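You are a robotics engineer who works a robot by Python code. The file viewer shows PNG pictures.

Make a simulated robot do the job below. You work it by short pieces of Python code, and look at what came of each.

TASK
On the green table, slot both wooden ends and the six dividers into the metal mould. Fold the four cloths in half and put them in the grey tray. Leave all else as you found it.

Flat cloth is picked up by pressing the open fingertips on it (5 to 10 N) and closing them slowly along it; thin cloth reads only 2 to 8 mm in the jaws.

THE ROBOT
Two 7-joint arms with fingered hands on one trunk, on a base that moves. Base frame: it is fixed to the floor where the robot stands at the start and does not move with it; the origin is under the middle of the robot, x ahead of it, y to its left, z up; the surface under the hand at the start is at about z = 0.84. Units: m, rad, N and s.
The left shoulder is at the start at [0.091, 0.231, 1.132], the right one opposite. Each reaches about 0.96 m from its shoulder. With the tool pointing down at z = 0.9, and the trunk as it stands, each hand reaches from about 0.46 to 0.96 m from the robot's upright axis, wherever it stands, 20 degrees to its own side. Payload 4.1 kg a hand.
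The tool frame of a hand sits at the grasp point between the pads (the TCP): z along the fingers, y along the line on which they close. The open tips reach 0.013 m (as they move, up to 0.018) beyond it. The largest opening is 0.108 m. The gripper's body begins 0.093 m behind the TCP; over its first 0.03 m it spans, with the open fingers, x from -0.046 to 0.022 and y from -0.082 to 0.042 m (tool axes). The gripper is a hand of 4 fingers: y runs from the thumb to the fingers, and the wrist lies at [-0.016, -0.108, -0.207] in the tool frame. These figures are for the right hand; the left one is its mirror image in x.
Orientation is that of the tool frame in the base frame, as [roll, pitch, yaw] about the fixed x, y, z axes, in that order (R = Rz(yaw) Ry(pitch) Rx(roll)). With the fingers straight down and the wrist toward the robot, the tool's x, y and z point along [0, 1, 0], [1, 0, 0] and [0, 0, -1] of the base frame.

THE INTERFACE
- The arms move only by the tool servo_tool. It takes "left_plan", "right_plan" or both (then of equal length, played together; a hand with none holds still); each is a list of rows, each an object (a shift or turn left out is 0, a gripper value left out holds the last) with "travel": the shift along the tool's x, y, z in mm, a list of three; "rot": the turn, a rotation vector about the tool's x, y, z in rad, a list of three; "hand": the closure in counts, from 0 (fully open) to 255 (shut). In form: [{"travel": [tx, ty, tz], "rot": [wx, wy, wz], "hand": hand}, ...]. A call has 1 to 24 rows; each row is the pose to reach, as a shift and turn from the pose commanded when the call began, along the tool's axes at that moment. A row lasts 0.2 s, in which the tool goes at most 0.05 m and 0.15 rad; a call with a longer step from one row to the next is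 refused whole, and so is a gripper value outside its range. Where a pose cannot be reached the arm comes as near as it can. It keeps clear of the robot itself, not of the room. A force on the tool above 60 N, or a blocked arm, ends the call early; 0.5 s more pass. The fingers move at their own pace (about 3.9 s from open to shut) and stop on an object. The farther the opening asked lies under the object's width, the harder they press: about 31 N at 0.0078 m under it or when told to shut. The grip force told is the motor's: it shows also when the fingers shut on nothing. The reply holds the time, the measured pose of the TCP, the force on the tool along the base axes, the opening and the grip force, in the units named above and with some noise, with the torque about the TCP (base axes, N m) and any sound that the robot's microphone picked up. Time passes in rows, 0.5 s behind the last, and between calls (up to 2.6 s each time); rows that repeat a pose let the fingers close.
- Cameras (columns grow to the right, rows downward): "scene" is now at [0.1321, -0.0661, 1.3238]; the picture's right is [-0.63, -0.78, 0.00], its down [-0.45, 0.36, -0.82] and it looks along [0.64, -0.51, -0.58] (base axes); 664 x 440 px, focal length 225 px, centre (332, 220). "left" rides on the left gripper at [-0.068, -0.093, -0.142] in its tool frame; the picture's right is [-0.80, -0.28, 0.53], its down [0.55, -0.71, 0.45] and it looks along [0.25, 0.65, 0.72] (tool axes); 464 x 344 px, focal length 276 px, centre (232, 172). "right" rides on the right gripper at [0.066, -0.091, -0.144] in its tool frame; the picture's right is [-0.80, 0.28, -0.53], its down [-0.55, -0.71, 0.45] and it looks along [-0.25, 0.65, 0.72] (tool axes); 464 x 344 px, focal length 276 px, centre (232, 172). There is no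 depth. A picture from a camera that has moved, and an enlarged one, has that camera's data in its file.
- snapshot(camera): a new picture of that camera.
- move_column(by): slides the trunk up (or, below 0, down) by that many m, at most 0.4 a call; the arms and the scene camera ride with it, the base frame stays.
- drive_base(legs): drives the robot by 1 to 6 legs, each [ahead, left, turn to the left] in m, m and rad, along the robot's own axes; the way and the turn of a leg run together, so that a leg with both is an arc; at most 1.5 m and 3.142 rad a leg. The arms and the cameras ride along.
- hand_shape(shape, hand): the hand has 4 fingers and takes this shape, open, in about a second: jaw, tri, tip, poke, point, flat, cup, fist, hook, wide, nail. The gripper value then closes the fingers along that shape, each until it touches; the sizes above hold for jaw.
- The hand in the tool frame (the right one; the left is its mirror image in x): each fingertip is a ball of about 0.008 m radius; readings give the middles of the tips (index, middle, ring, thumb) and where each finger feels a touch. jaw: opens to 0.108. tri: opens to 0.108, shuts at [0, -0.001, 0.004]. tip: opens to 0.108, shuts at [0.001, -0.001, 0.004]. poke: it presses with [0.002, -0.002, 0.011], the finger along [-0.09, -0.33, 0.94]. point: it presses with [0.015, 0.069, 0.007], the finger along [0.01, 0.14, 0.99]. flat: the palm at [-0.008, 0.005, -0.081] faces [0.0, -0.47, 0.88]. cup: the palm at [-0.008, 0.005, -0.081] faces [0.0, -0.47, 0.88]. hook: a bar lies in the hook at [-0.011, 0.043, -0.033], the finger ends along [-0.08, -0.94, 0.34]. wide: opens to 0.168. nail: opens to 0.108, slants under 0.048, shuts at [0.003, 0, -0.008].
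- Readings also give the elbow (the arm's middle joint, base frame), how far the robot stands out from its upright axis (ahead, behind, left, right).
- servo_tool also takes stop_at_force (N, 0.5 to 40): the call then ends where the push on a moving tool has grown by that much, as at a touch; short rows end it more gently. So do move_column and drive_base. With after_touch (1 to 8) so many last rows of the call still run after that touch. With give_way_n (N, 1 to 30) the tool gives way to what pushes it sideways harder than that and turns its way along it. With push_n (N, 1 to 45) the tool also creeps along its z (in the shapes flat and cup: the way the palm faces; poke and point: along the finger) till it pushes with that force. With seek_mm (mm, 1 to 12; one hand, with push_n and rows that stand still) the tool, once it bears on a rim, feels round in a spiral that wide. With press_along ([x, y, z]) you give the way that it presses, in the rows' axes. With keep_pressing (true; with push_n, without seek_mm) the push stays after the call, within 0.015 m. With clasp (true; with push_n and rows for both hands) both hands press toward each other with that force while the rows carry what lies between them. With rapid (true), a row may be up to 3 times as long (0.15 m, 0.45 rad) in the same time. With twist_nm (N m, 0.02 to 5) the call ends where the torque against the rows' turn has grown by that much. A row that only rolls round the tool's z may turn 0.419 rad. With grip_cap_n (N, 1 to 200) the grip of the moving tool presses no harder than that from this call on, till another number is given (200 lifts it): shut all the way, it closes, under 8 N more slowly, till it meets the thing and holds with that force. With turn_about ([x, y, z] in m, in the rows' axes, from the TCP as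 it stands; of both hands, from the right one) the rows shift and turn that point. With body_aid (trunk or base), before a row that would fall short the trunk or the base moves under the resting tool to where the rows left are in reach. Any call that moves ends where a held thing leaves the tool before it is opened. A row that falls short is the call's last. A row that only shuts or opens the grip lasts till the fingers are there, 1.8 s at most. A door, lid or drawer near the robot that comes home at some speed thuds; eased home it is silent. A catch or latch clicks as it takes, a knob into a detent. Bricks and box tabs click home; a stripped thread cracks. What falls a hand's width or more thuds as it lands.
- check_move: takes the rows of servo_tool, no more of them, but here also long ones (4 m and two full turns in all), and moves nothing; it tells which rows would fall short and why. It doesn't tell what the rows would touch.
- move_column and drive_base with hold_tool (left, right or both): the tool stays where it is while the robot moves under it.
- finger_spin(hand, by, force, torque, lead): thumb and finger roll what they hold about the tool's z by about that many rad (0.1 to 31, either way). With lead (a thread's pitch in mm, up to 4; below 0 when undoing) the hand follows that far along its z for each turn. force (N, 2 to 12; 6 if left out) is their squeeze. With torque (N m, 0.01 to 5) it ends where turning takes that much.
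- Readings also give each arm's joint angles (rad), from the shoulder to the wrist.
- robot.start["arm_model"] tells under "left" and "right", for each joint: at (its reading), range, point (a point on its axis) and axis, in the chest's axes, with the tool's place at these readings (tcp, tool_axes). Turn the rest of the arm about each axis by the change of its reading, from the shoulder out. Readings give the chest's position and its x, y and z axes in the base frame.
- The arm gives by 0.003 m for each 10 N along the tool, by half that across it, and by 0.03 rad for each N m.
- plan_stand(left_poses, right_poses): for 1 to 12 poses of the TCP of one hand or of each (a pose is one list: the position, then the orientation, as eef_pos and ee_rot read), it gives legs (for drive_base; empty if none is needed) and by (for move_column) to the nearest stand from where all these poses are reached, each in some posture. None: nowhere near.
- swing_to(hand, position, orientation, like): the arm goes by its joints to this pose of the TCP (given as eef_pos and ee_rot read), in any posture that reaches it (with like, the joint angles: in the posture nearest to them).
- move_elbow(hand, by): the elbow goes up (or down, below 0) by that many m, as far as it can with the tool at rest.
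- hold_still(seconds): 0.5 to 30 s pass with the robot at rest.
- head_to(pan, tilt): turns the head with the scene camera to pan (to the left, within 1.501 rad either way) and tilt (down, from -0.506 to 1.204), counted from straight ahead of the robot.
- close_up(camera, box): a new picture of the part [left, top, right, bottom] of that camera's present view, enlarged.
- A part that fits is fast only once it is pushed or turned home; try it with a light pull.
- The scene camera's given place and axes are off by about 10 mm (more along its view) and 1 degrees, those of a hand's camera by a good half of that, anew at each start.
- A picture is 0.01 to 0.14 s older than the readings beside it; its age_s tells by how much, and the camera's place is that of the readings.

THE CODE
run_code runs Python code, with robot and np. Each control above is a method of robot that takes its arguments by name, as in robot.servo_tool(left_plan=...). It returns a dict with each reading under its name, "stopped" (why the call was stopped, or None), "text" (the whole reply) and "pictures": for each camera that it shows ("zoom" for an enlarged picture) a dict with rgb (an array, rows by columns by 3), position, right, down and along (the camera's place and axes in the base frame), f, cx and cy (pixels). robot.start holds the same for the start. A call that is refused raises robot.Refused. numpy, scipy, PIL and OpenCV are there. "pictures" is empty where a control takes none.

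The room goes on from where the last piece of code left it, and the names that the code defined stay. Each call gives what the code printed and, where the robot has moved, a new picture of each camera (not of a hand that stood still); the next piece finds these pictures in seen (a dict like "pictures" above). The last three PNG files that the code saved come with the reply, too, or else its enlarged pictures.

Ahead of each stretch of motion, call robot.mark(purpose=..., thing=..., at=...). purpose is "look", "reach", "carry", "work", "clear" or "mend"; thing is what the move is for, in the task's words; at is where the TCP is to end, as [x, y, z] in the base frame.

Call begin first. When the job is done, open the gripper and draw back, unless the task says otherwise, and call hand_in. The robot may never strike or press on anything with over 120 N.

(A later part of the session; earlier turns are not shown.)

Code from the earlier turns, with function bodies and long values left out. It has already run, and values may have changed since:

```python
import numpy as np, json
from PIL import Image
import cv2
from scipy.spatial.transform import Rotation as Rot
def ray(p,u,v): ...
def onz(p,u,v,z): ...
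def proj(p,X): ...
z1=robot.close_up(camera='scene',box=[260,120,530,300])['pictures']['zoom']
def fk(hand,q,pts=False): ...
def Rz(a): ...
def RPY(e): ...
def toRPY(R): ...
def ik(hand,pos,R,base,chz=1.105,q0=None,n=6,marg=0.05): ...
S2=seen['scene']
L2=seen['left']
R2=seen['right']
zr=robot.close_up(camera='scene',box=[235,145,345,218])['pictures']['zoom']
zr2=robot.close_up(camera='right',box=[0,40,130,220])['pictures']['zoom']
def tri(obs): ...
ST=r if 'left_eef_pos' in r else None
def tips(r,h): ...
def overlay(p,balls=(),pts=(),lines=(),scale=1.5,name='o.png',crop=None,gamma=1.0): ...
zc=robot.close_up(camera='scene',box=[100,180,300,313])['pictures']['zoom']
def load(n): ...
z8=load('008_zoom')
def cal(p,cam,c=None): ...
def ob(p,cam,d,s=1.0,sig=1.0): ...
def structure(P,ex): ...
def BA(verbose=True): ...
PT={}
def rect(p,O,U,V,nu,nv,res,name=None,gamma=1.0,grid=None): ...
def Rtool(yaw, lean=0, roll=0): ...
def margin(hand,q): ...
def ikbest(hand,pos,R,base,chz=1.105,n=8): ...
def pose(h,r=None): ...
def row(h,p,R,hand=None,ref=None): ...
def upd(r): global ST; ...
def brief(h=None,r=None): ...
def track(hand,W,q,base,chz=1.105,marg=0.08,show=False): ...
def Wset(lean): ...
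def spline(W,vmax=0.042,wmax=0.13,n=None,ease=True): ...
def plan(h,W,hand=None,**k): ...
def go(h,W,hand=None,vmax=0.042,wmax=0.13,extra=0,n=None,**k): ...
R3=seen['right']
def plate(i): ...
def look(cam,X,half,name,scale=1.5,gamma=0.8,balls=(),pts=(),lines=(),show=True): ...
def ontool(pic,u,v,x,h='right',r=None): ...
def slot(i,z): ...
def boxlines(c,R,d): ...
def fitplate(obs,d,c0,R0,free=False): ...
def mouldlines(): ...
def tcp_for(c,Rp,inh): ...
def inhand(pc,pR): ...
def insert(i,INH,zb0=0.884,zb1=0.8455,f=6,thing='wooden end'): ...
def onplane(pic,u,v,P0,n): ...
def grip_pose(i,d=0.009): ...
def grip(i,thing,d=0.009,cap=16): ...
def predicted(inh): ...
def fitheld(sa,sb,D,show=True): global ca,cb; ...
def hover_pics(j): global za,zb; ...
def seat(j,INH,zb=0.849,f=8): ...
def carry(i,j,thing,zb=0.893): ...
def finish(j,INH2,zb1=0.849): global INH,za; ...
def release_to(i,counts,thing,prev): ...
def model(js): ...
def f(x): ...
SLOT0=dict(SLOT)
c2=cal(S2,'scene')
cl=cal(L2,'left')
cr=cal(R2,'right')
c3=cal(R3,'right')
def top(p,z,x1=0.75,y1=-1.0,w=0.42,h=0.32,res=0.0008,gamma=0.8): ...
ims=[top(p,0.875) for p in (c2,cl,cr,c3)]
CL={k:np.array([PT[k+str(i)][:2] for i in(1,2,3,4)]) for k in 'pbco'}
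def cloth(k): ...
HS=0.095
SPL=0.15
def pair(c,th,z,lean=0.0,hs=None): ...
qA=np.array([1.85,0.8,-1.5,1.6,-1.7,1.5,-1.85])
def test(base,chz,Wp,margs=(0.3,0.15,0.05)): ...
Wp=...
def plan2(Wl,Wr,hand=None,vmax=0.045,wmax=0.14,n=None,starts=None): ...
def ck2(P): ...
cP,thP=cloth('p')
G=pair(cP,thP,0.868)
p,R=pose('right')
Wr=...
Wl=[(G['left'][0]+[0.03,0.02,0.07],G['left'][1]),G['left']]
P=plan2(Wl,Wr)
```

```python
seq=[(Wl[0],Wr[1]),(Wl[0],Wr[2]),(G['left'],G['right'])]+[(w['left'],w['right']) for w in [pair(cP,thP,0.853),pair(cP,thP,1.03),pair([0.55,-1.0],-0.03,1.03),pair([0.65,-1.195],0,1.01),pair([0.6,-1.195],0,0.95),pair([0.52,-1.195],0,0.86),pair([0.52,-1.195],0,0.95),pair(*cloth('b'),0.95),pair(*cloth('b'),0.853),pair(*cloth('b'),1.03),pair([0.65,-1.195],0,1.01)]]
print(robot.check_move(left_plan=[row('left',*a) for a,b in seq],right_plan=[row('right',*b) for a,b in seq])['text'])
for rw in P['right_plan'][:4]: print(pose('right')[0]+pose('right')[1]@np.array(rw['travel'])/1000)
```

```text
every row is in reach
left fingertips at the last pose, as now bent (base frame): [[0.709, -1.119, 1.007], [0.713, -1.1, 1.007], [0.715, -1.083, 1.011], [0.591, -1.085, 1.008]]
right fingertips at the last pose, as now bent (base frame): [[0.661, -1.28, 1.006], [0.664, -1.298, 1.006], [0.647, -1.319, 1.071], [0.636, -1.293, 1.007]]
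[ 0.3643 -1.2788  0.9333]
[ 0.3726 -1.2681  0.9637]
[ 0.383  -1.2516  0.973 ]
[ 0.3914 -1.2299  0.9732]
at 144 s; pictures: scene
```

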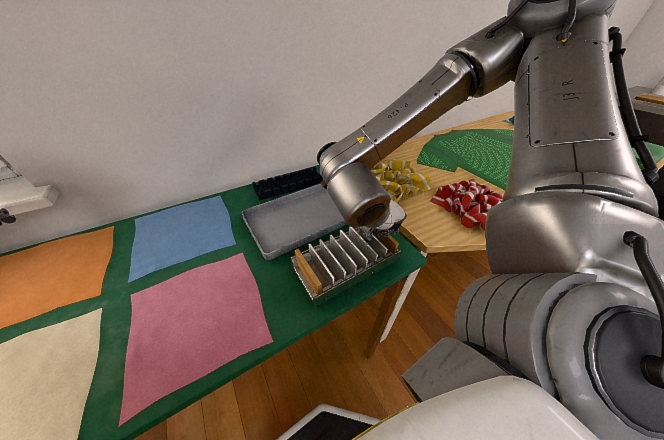

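```python
robot.mark(purpose='reach',thing='pink cloth',at=list(G['right'][0]))
r=upd(robot.servo_tool(**P)); brief()
print(ST['left_fingertips'],ST['right_fingertips'])
zc_=look('scene',slot(3,0.88),0.17,'c.png',lines=model(range(8)))
cpts=[np.r_[x,0.842] for x in CL['p']]
za=look('scene',np.r_[cP,0.85],0.25,'a.png',pts=cpts,balls=list(tips(ST,'left'))+list(tips(ST,'right')))
```

```text
left t 148.4 pos [0.4308, -0.7605, 0.8683] rot [3.14, -0.002, 1.37] F [0.1, -1.0, 0.2] w 0.0499 grip 0.1 q [1.335, 1.234, -1.283, 2.412, -2.203, 1.285, -1.744]
right t 148.4 pos [0.4206, -0.9495, 0.8697] rot [3.138, -0.004, 1.661] F [-1.1, -0.6, 1.0] w 0.0484 grip 0.0 q [2.007, 0.628, -1.848, 2.253, -2.11, 1.182, -1.011]
   left joints allow a turn about the tool's z of : [0.698, -5.236]
   right joints allow a turn about the tool's z of : [5.236, -2.793]
[[-0.0078, 0.0334, 0.0034], [0.0098, 0.0332, 0.0045], [0.0278, 0.0331, 0.0006], [0.0026, -0.0321, 0.0034]] [[0.0096, 0.0321, 0.0041], [-0.0087, 0.0324, 0.0033], [-0.0275, -0.0075, -0.0606], [-0.0028, -0.0326, 0.0028]]
at 148 s; pictures: scene, right, left, c.png, a.png
```

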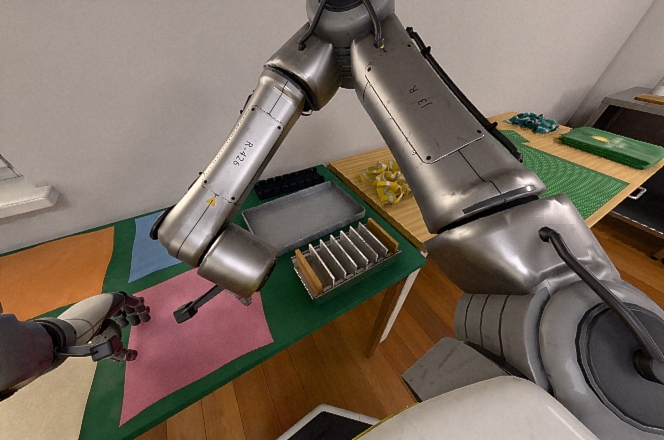

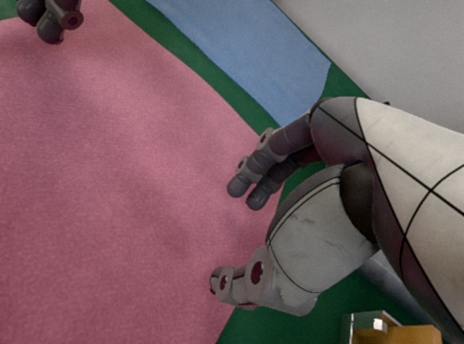

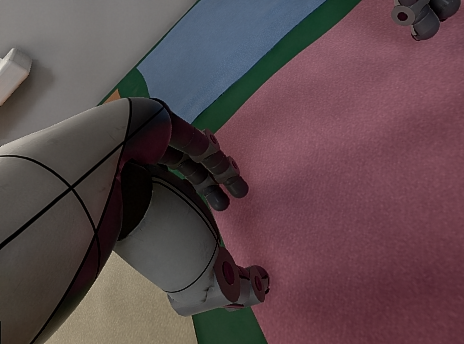

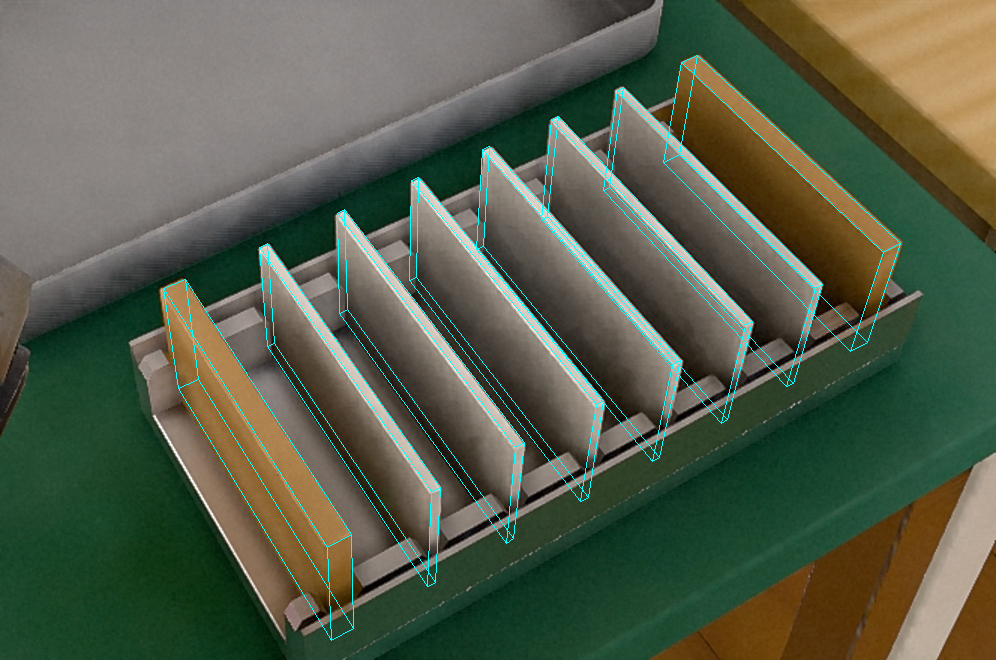

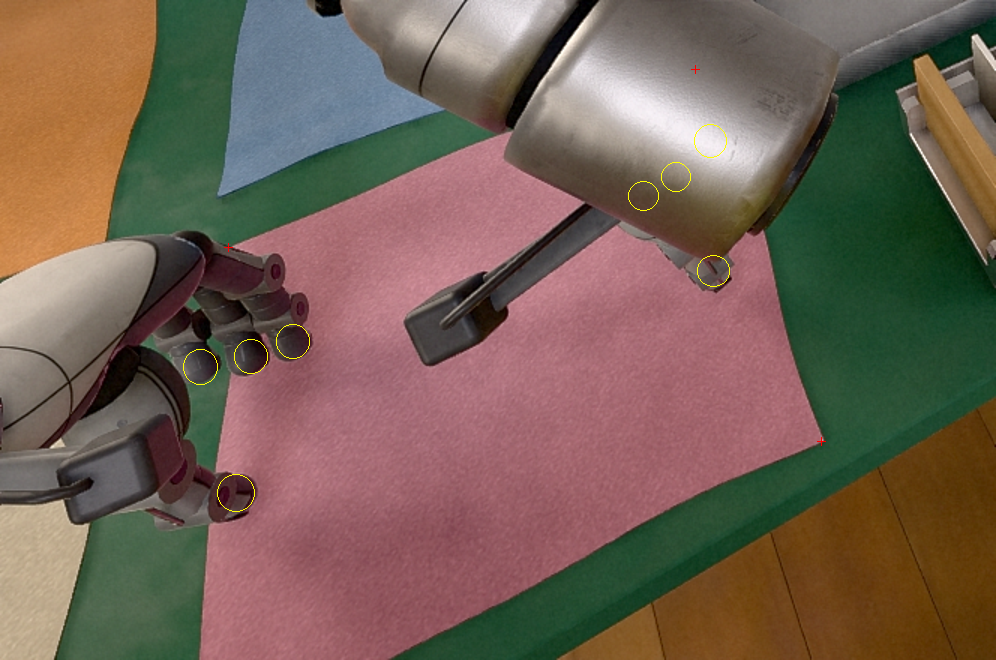

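```python
RES=0.001
def topview(p,z=0.843,x1=0.90,y1=-0.38,w=0.66,h=0.64,res=RES): return rect(p,[x1,y1,z],[0,-1,0],[-1,0,0],int(w/res),int(h/res),res)
def xy2px(x,y,x1=0.90,y1=-0.38,res=RES): return (y1-y)/res,(x1-x)/res
def edges(T,c,th,s,x1=0.90,y1=-0.38,res=RES):
    u=np.array([np.cos(th),np.sin(th)]); e=np.array([-u[1],u[0]])
    lab=cv2.cvtColor(cv2.GaussianBlur(T,(0,0),1),cv2.COLOR_RGB2LAB).astype(float)
    t=np.arange(-0.145,0.145,0.0005); X=c+e*s+t[:,None]*u; U,V=xy2px(X[:,0],X[:,1],x1,y1,res)
    col=cv2.remap(lab.astype(np.float32),(U-.5).astype(np.float32)[None],(V-.5).astype(np.float32)[None],cv2.INTER_LINEAR)[0]
    out=[]
    for sg in(-1,1):
        ref=col[np.abs(t-sg*0.105)<0.004].mean(0); d=np.linalg.norm((col-ref)*[0.6,1,1],axis=1)
        idx=np.where((sg*t>0.105))[0][::sg]; thr=d[idx].max()/2
        out.append(t[idx[np.argmax(d[idx]>thr)]])
    return out
T2=topview(cal(S2,'scene')); T8=topview(cal(z8,'scene')); Tc=topview(cal(zc,'scene')); T1=topview(cal(z1,'scene'))
for k,Ts in dict(p=(T2,T8),b=(T2,Tc),c=(T8,T1),o=(T8,T1)).items():
    for T in Ts:
        print(k,[ (lambda e:(round(float(e[0]+e[1])/2*1000,1),int((e[1]-e[0])*1000)))(edges(T,*cloth(k),s)) for s in(0.11,0.095,0.05,0,-0.05,-0.095,-0.11)])
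Image.fromarray(np.hstack([T2,T8])).save('a.png')
```

```text
p [(0.5, 251), (1.8, 248), (4.5, 249), (5.5, 255), (4.0, 249), (0.5, 249), (-0.2, 252)]
p [(0.3, 250), (1.5, 248), (4.3, 248), (5.5, 255), (1.3, 244), (-7.7, 234), (-7.0, 240)]
b [(-0.7, 250), (0.8, 248), (3.0, 249), (4.3, 253), (2.3, 249), (-1.2, 249), (-2.0, 253)]
b [(-1.0, 250), (0.5, 248), (3.0, 248), (4.0, 254), (2.3, 248), (-1.2, 249), (-2.2, 251)]
c [(-0.5, 250), (1.5, 249), (3.8, 248), (5.3, 255), (2.5, 248), (-1.2, 248), (-1.7, 251)]
c [(0.3, 250), (2.0, 249), (4.3, 248), (6.0, 256), (3.0, 248), (-0.5, 249), (-1.2, 251)]
o [(-1.2, 250), (0.8, 245), (3.3, 248), (4.3, 254), (3.0, 246), (-0.5, 248), (-1.5, 251)]
o [(-0.5, 251), (1.5, 247), (4.0, 249), (5.0, 254), (3.8, 246), (0.3, 248), (-1.0, 251)]
at 148 s; pictures: a.png
```

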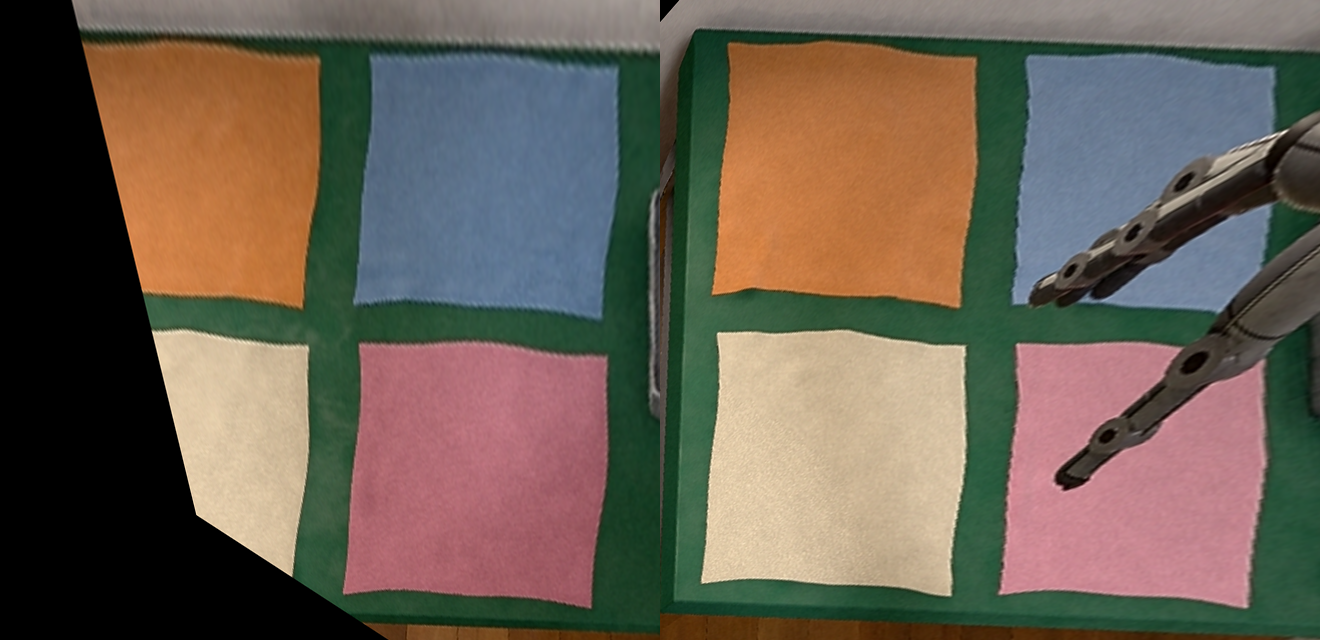

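```python
def pinch(c,th,thing,c0=137,z=0.858,F=7,nwait=5,nclose=12):
    u=np.array([np.cos(th),np.sin(th)])
    G=pair(np.array(c)+0.001*u,th,z)
    robot.mark(purpose='work',thing=thing,at=list(G['right'][0]))
    hs=[c0]*(1+nwait)+list(np.linspace(c0,255,nclose+1)[1:])+[255]*2
    P={h+'_plan':[row(h,*G[h],hand=v) for v in hs] for h in('left','right')}
    r=upd(robot.servo_tool(**P,push_n=F,grip_cap_n=200)); brief(); print(ST['left_fingertips'],ST['right_fingertips'])
pinch(cP,thP,'pink cloth')
za=look('scene',np.r_[cP,0.85],0.25,'a.png',pts=cpts)
```

```text
STOPPED stopped in row 11 (right hand): the held thing left the tool; the commanded pose is now the measured one
left t 153.6 pos [0.4334, -0.7609, 0.8541] rot [3.138, 0.002, 1.361] F [2.8, -1.4, 4.4] w 0.0313 grip 0.1 q [1.304, 1.223, -1.293, 2.402, -2.248, 1.264, -1.747]
right t 153.6 pos [0.4219, -0.9496, 0.8531] rot [-3.138, 0.003, 1.672] F [-1.6, -1.1, 5.1] w 0.0273 grip 0.2 q [1.974, 0.606, -1.862, 2.239, -2.143, 1.183, -1.009]
   left_mean force : [1.41, 0.57, 6.25]
   right_mean force : [-0.35, -0.32, 4.58]
   left joints allow a turn about the tool's z of : [0.698, -5.236]
   right joints allow a turn about the tool's z of : [5.236, -2.793]
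   stopped in row 11 (right hand) : the held thing left the tool; the commanded pose is now the measured one
[[-0.0086, 0.0255, 0.0049], [0.0088, 0.0263, 0.0059], [0.0275, 0.0225, 0.0003], [0.0028, -0.0253, 0.0025]] [[0.0084, 0.0209, 0.0044], [-0.0099, 0.0213, 0.004], [-0.0275, -0.0075, -0.0606], [-0.0008, -0.0208, 0.003]]
at 154 s; pictures: scene, right, left, a.png
```

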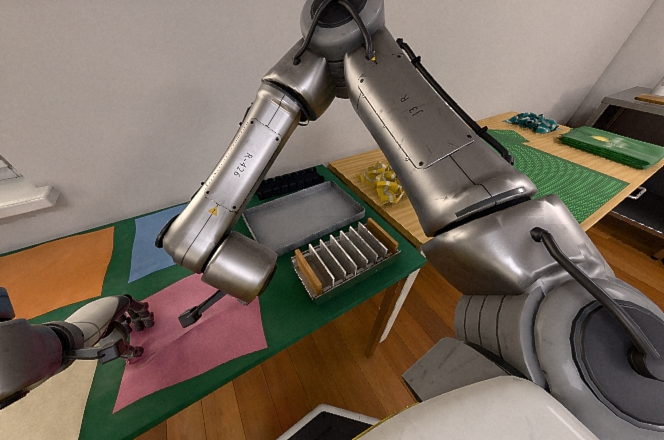

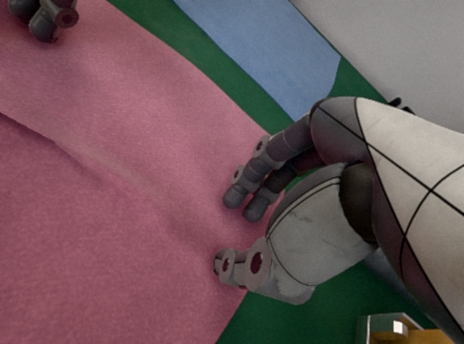

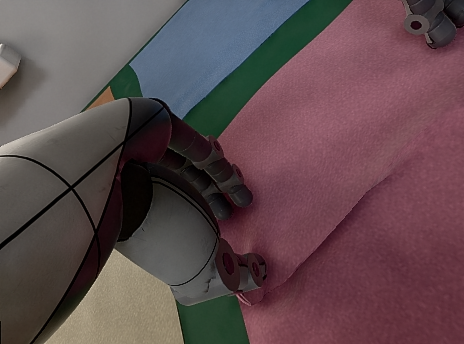

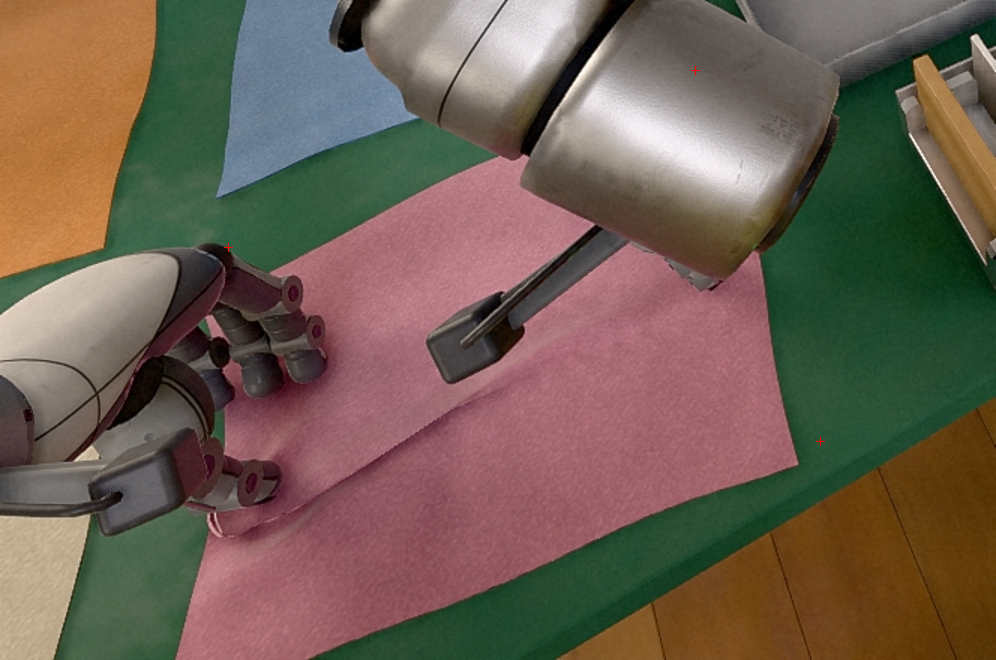

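```python
print(r['text'] if False else ST['text'])
zb=look('right',pose('right')[0],0.09,'b.png',scale=2,balls=tips(ST,'right'))
zl_=look('left',pose('left')[0],0.09,'c.png',scale=2,gamma=0.6,balls=tips(ST,'left'))
S4=robot.snapshot(camera='scene')['pictures']['scene']
Image.fromarray(np.hstack([topview(cal(za,'scene'),x1=0.62,y1=-0.68,w=0.35,h=0.38,res=0.0007),topview(cal(S2,'scene'),x1=0.62,y1=-0.68,w=0.35,h=0.38,res=0.0007)])).save('a.png')
print(tips(ST,'left'),tips(ST,'right'))
```

```text
time_s: 153.6
left_eef_pos: [0.4334, -0.7609, 0.8541]
left_ee_rot: [3.138, 0.002, 1.361]
left_ft_force: [2.8, -1.4, 4.4]
left_mean force: [1.41, 0.57, 6.25]
left_ft_torque: [-0.06, 0.18, 0.05]
left_width: 0.0313
left_finger_force: 0.1
left_shape: jaw
left_fingertips: [[-0.0086, 0.0255, 0.0049], [0.0088, 0.0263, 0.0059], [0.0275, 0.0225, 0.0003], [0.0028, -0.0253, 0.0025]]
left_joint angles: [1.304, 1.223, -1.293, 2.402, -2.248, 1.264, -1.747]
left_elbow: [0.31, -0.401, 1.148]
right_eef_pos: [0.4219, -0.9496, 0.8531]
right_ee_rot: [-3.138, 0.003, 1.672]
right_ft_force: [-1.6, -1.1, 5.1]
right_mean force: [-0.35, -0.32, 4.58]
right_ft_torque: [0.12, -0.26, -0.06]
right_width: 0.0273
right_finger_force: 0.2
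right_shape: tri
right_fingertips: [[0.0084, 0.0209, 0.0044], [-0.0099, 0.0213, 0.004], [-0.0275, -0.0075, -0.0606], [-0.0008, -0.0208, 0.003]]
right_joint angles: [1.974, 0.606, -1.862, 2.239, -2.143, 1.183, -1.009]
right_elbow: [0.404, -1.2, 1.291]
left joints allow a turn about the tool's z of: [0.698, -5.236]
right joints allow a turn about the tool's z of: [5.236, -2.793]
trunk travel left (down, up): [-0.611, 0.329]
robot x, y, heading: [-0.033, -0.9279, -0.006]
stands out: [0.53, 0.29, 0.6, 0.35]
chest position: [-0.0282, -0.9251, 1.1039]
chest axes: [[1.0, -0.0052, -0.0036], [0.0052, 1.0, -0.0007], [0.0036, 0.0007, 1.0]]
head pan, tilt: [-0.55, 0.721]
stopped in row 11 (right hand): the held thing left the tool; the commanded pose is now the measured one
[[ 0.4566 -0.7746  0.8493]
 [ 0.461  -0.7578  0.8483]
 [ 0.4611 -0.7387  0.8538]
 [ 0.4092 -0.7529  0.8515]] [[ 0.4418 -0.9391  0.8486]
 [ 0.4441 -0.9573  0.8491]
 [ 0.4174 -0.9775  0.9138]
 [ 0.4013 -0.9525  0.8502]]
at 154 s; pictures: b.png, c.png, a.png
```

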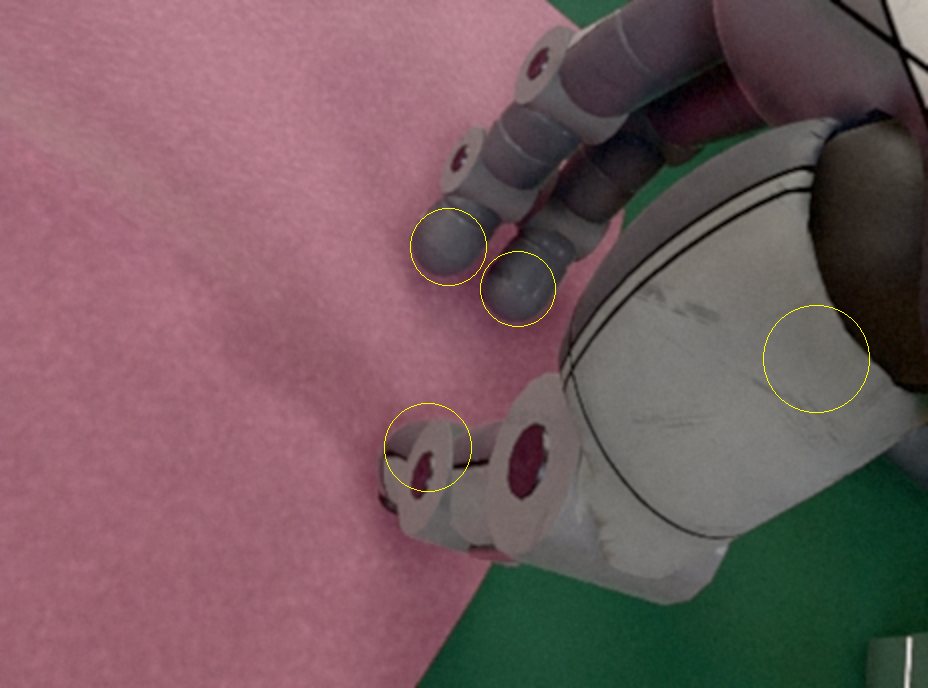

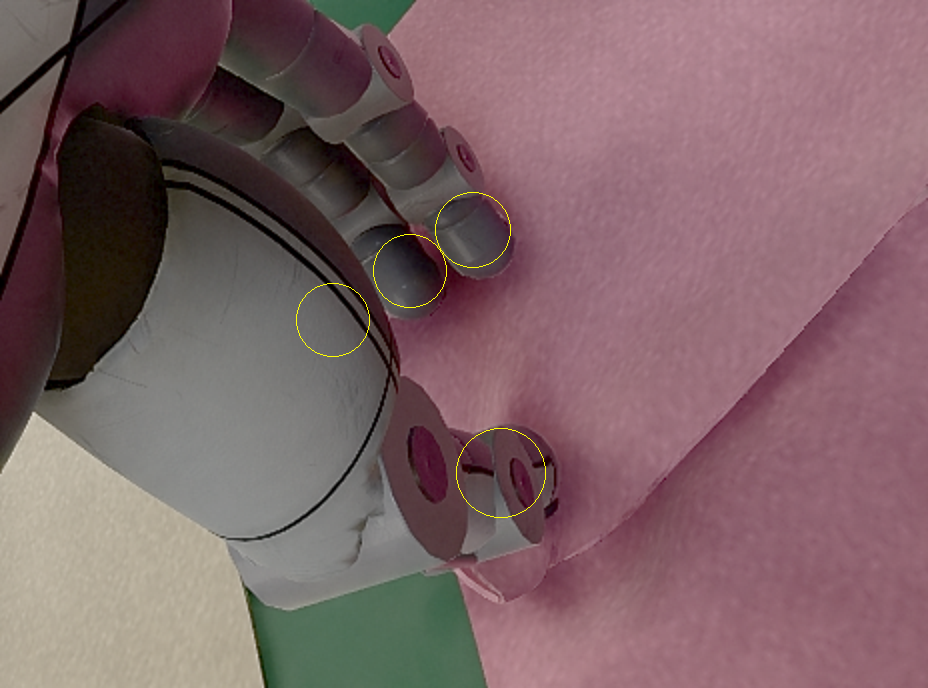

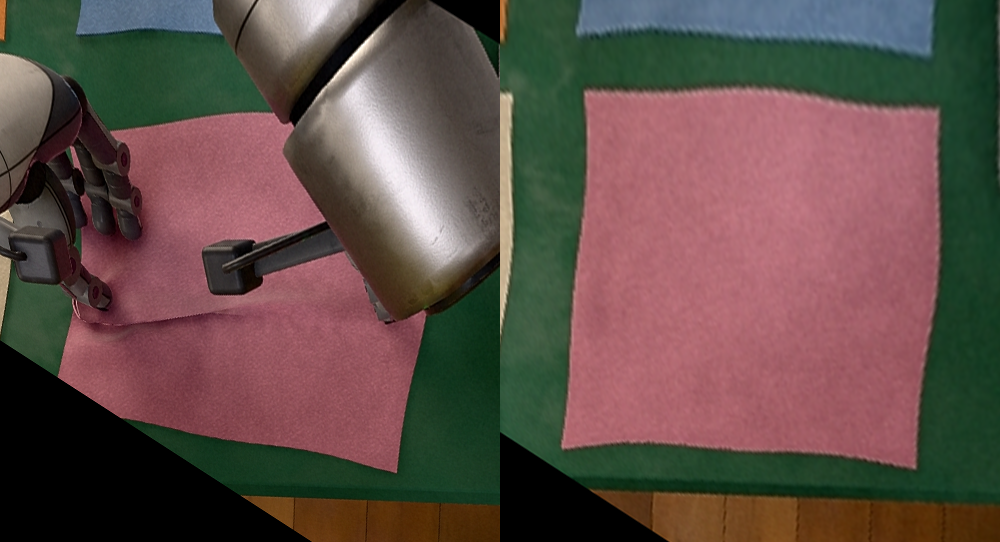

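```python
za=look('scene',tips(ST,'left')[3],0.08,'a.png',gamma=0.7)
zl_=look('left',tips(ST,'left')[3]+[-0.01,0,0],0.05,'c.png',scale=2,gamma=0.55)
zb=robot.close_up(camera='right',box=[0,0,260,193])['pictures']['zoom']; overlay(zb,name='b.png',scale=2)
```

```text
at 154 s; pictures: a.png, c.png, b.png
```

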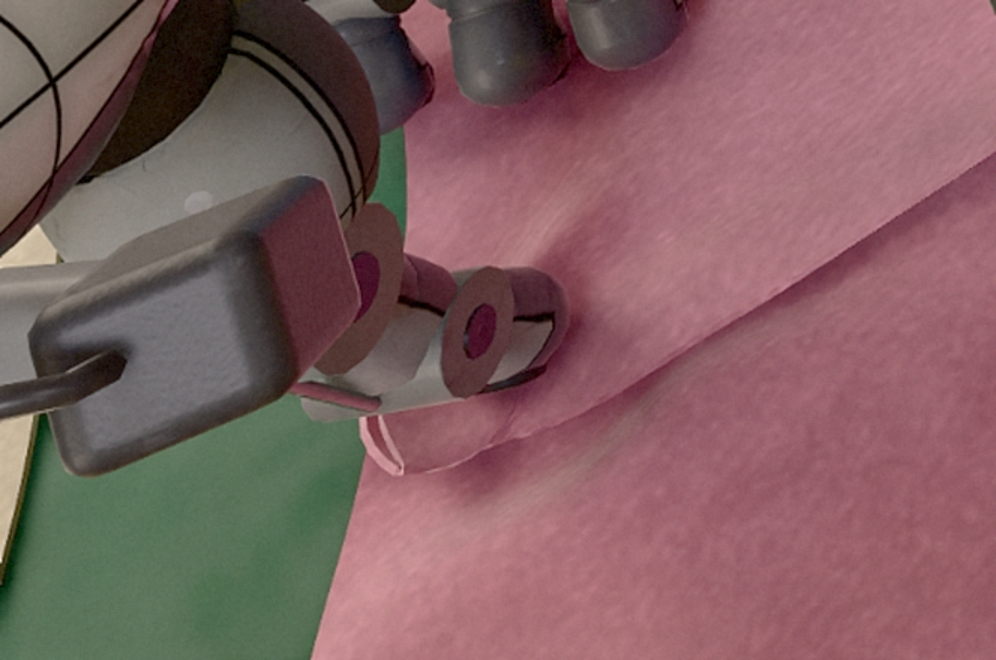

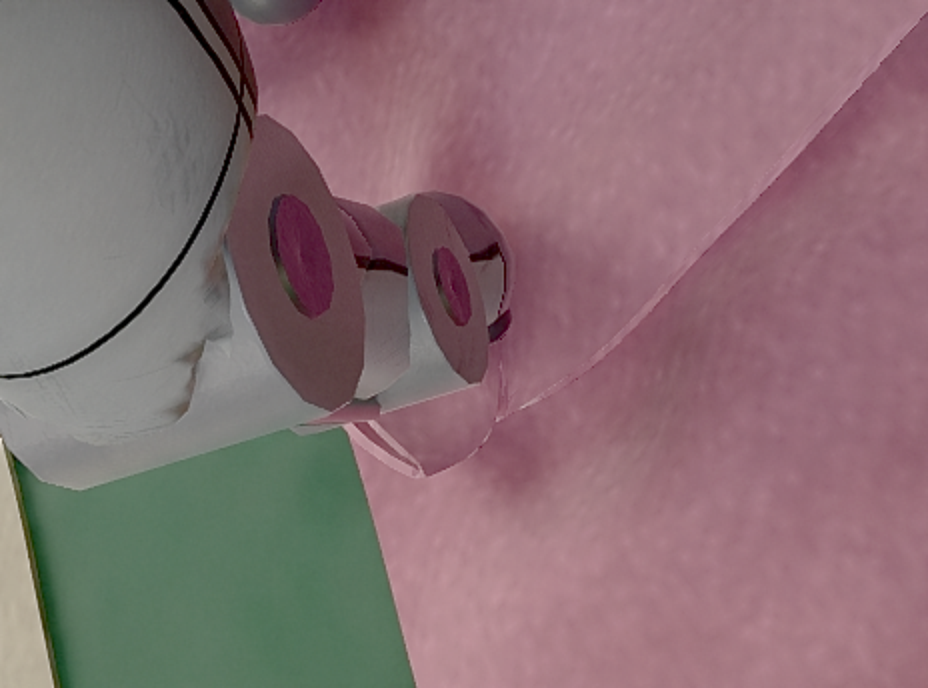

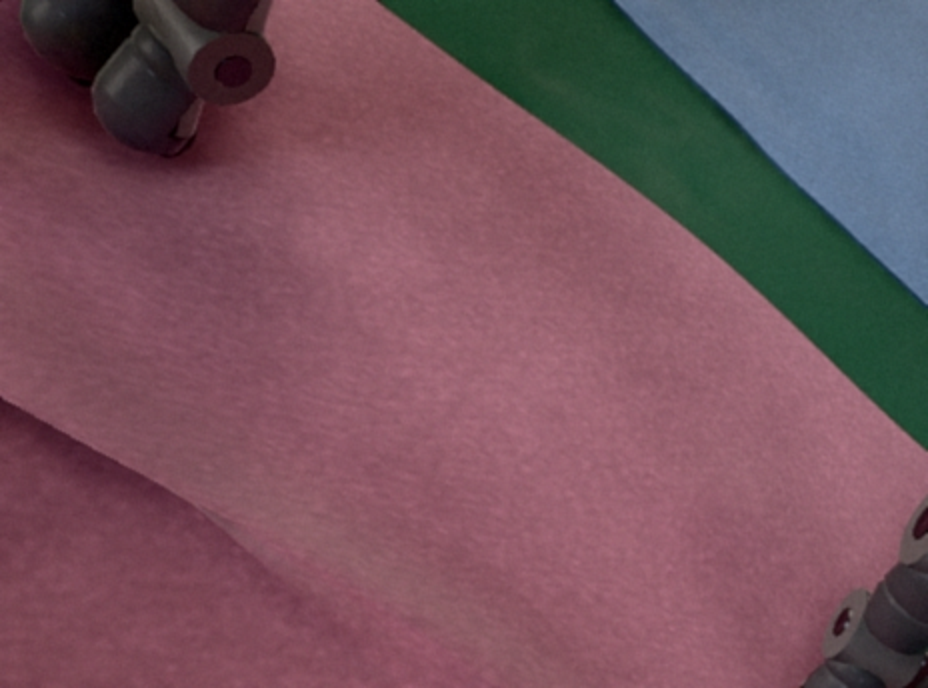

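```python
pl_,Rl=pose('left'); pr_,Rr=pose('right')
piv=tips(ST,'left')[:2].mean(0)
T=Rot.from_euler('y',0.14).as_matrix()
p1=piv+T@(pl_-piv); R1=T@Rl
print('thumb',piv+T@(tips(ST,'left')[3]-piv))
robot.mark(purpose='mend',thing='pink cloth',at=list(p1+[0.04,0,0]))
L=[row('left',piv+Rot.from_euler('y',0.07).as_matrix()@(pl_-piv),Rot.from_euler('y',0.07).as_matrix()@Rl),row('left',p1,R1)]+[row('left',p1+[0.042*s,0,0],R1) for s in np.linspace(0,1,9)[1:]]
r=upd(robot.servo_tool(left_plan=L)); brief()
za=look('scene',np.r_[cP,0.85],0.25,'b.png',pts=cpts)
Image.fromarray(topview(cal(za,'scene'),x1=0.62,y1=-0.68,w=0.35,h=0.38,res=0.0007)).save('a.png')
```

```text
thumb [ 0.4101 -0.7529  0.8584]
left t 156.4 pos [0.4756, -0.7604, 0.856] rot [-3.009, 0.026, 1.361] F [1.0, 1.8, 0.6] w 0.0293 grip 0.0 q [1.33, 1.197, -1.306, 2.157, -2.019, 1.169, -1.979]
right t 156.4 pos [0.4214, -0.9496, 0.8534] rot [-3.138, 0.005, 1.672] F [-1.9, -2.3, 5.8] w 0.0293 grip 0.1 q [1.974, 0.606, -1.862, 2.241, -2.142, 1.182, -1.011]
   left joints allow a turn about the tool's z of : [0.524, -5.411]
at 156 s; pictures: scene, left, b.png, a.png
```

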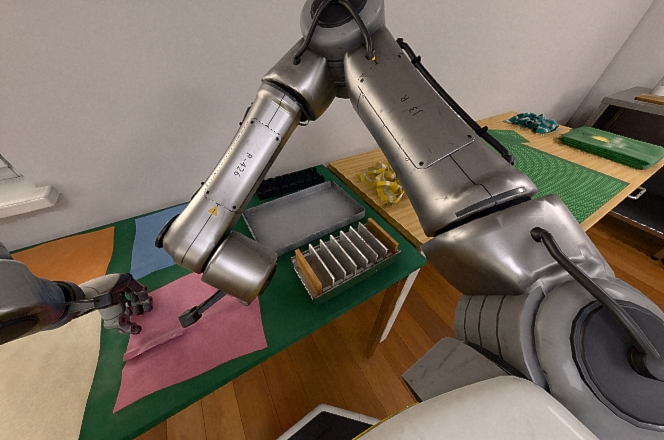

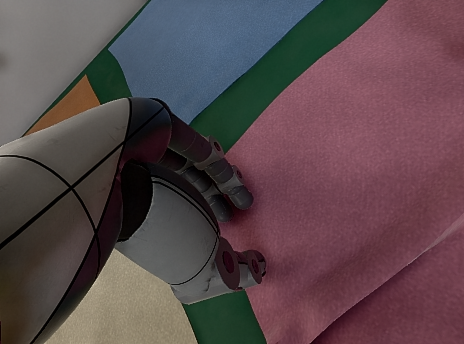

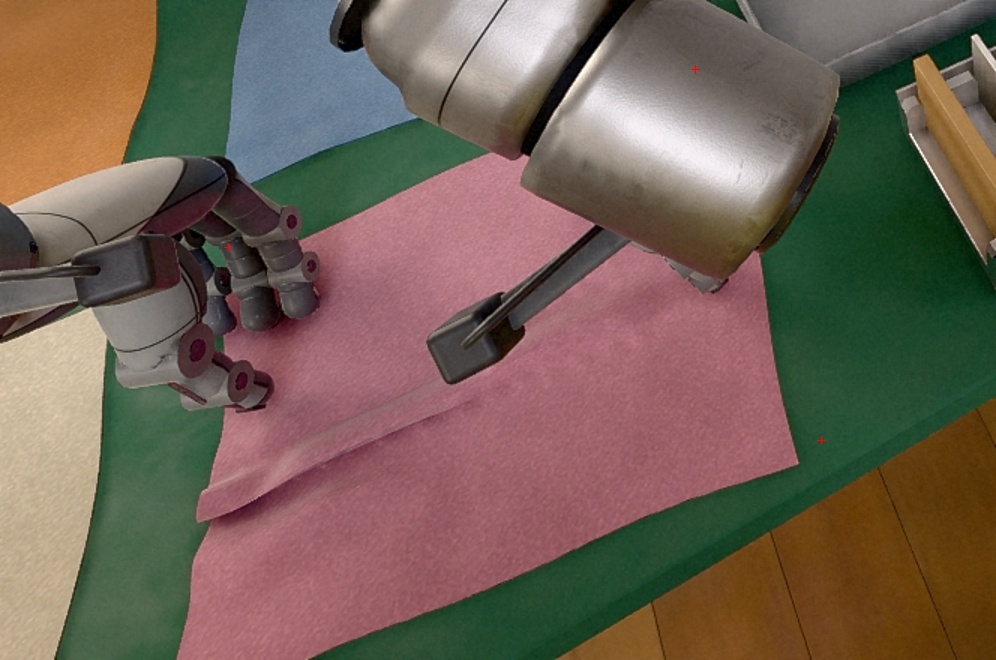

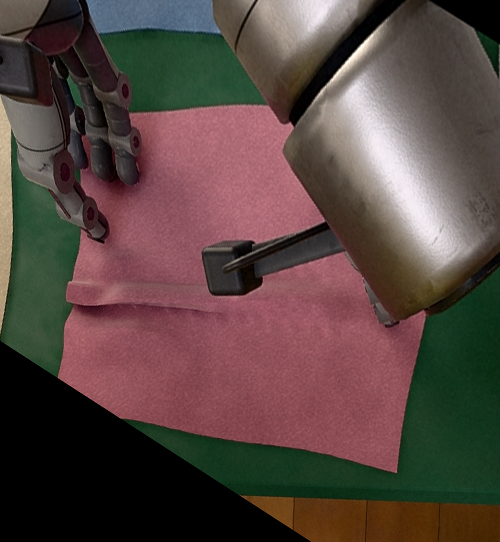

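```python
def tilt(R,a): return R@Rot.from_euler('x',a).as_matrix()   # a<0: thumb lower
G=pair(cP,thP,0.858)
Rl2=tilt(G['left'][1],-0.04); print((Rl2@[0,-0.03,0])[2],(Rl2@[0,0.03,0])[2])
tl=np.array([0.430,-0.762,0.857])
robot.mark(purpose='mend',thing='pink cloth',at=list(tl))
p,R=pose('left')
S=spline([(p,R),(p+[-0.004,0,0.022],R),(tl+[0.005,0,0.026],Rl2),(tl+[0,0,0.012],Rl2),(tl,Rl2)],n=9)
L=[row('left',a,b,None if k<1 else 113) for k,(a,b,u) in enumerate(S)]
r=upd(robot.servo_tool(left_plan=L)); brief(); print(tips(ST,'left'))
za=look('scene',np.r_[cP,0.85],0.25,'b.png',pts=cpts)
zl_=look('left',pose('left')[0],0.09,'c.png',scale=2,gamma=0.6,balls=tips(ST,'left'))
```

```text
-0.0011996800255990286 0.0011996800255990286
left t 158.7 pos [0.43, -0.7619, 0.8568] rot [3.101, 0.003, 1.366] F [0.3, 0.4, -0.4] w 0.0583 grip 0.2 q [1.309, 1.223, -1.297, 2.438, -2.29, 1.285, -1.7]
right t 158.7 pos [0.4219, -0.9493, 0.8532] rot [-3.14, 0.003, 1.67] F [-0.4, -1.6, 4.7] w 0.0299 grip 0.2 q [1.974, 0.607, -1.862, 2.239, -2.143, 1.183, -1.009]
   left joints allow a turn about the tool's z of : [0.698, -5.236]
[[ 0.4641 -0.778   0.8548]
 [ 0.4702 -0.7612  0.8545]
 [ 0.4726 -0.7431  0.8584]
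 [ 0.3943 -0.7502  0.852 ]]
at 159 s; pictures: scene, left, b.png, c.png
```

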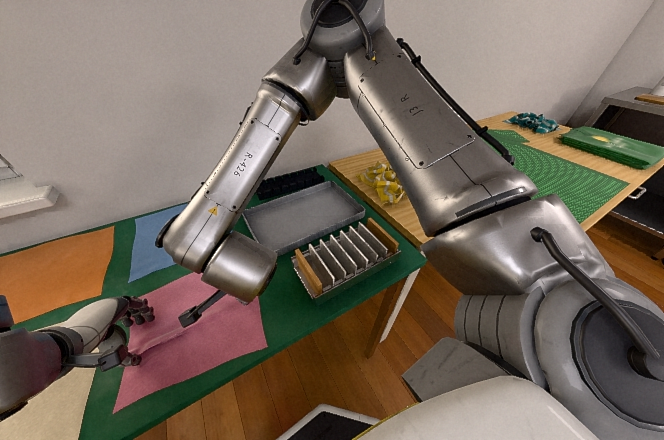

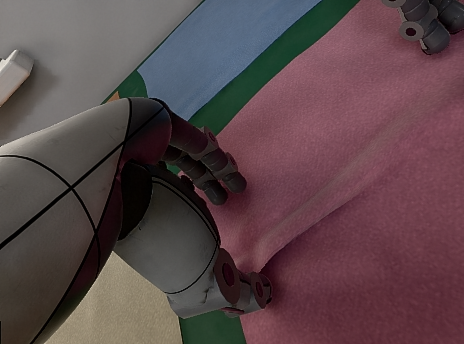

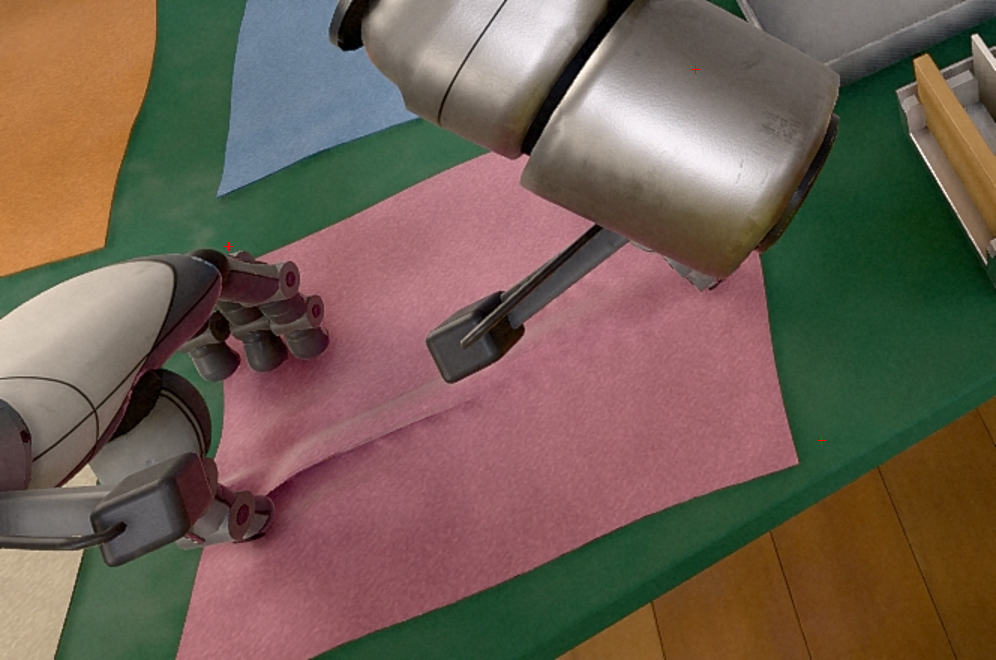

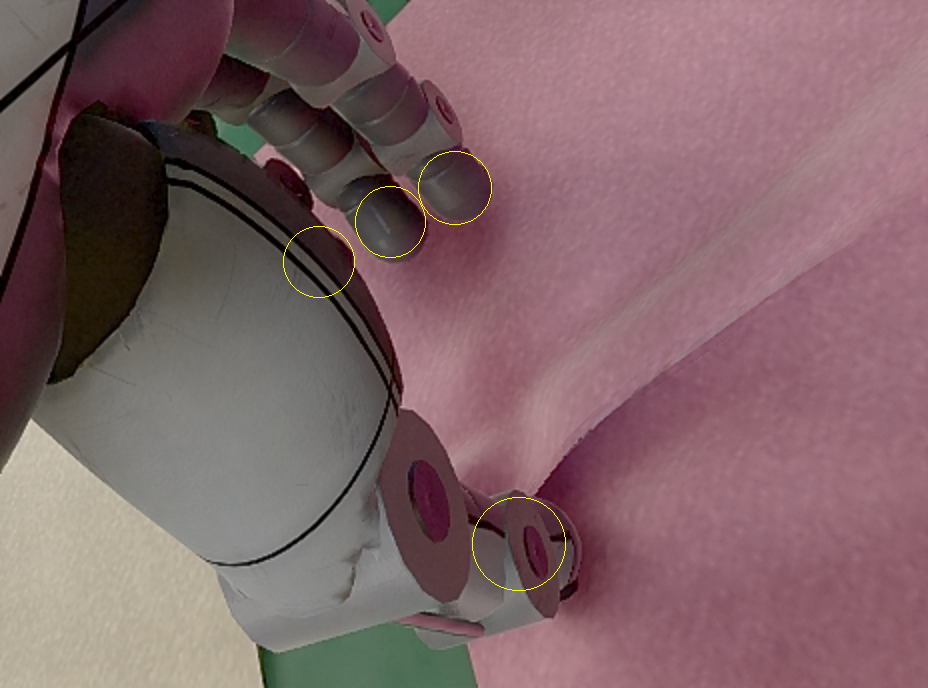

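```python
pl_,Rl=pose('left'); pr_,Rr=pose('right')
robot.mark(purpose='work',thing='pink cloth',at=list(pr_))
hl=[113]*4+list(np.linspace(113,170,7)[1:]); hr=[186]*4+list(np.linspace(186,220,7)[1:])
P=dict(left_plan=[row('left',pl_-[0,0,0.003],Rl,v) for v in hl],right_plan=[row('right',pr_,tilt(Rr,-0.035),v) for v in hr])
r=upd(robot.servo_tool(**P,push_n=6)); brief(); print(tips(ST,'left'),tips(ST,'right'))
za=look('scene',np.r_[cP,0.85],0.25,'x.png',show=False)
Image.fromarray(topview(cal(za,'scene'),x1=0.62,y1=-0.68,w=0.35,h=0.38,res=0.0007)).save('a.png')
zb=look('right',pose('right')[0],0.09,'b.png',scale=2,balls=tips(ST,'right'))
zl_=look('left',pose('left')[0],0.09,'c.png',scale=2,gamma=0.6,balls=tips(ST,'left'))
```

```text
STOPPED stopped in row 10 (right hand): the held thing left the tool; the commanded pose is now the measured one
left t 162.0 pos [0.4314, -0.7621, 0.8535] rot [3.105, 0.004, 1.368] F [1.8, -0.8, 1.2] w 0.0319 grip 0.0 q [1.302, 1.22, -1.3, 2.431, -2.295, 1.279, -1.703]
right t 162.0 pos [0.4217, -0.9492, 0.8532] rot [3.112, 0.005, 1.67] F [-0.7, -0.8, 4.9] w 0.0122 grip 0.1 q [1.972, 0.592, -1.859, 2.258, -2.178, 1.222, -0.969]
   left_mean force : [1.29, 1.03, 5.84]
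   left_touch : [None, None, None, [-0.0021, -0.0277, 0.0132]]
   right_mean force : [0.56, -0.95, 5.46]
   left joints allow a turn about the tool's z of : [0.698, -5.236]
   right joints allow a turn about the tool's z of : [5.236, -2.793]
   stopped in row 10 (right hand) : the held thing left the tool; the commanded pose is now the measured one
[[ 0.4545 -0.776   0.8506]
 [ 0.4591 -0.758   0.8507]
 [ 0.4625 -0.7399  0.8536]
 [ 0.4099 -0.7566  0.8499]] [[ 0.4342 -0.938   0.848 ]
 [ 0.4385 -0.9571  0.8498]
 [ 0.4151 -0.9772  0.9137]
 [ 0.4094 -0.9499  0.8508]]
at 162 s; pictures: scene, right, left, a.png, b.png, c.png
```

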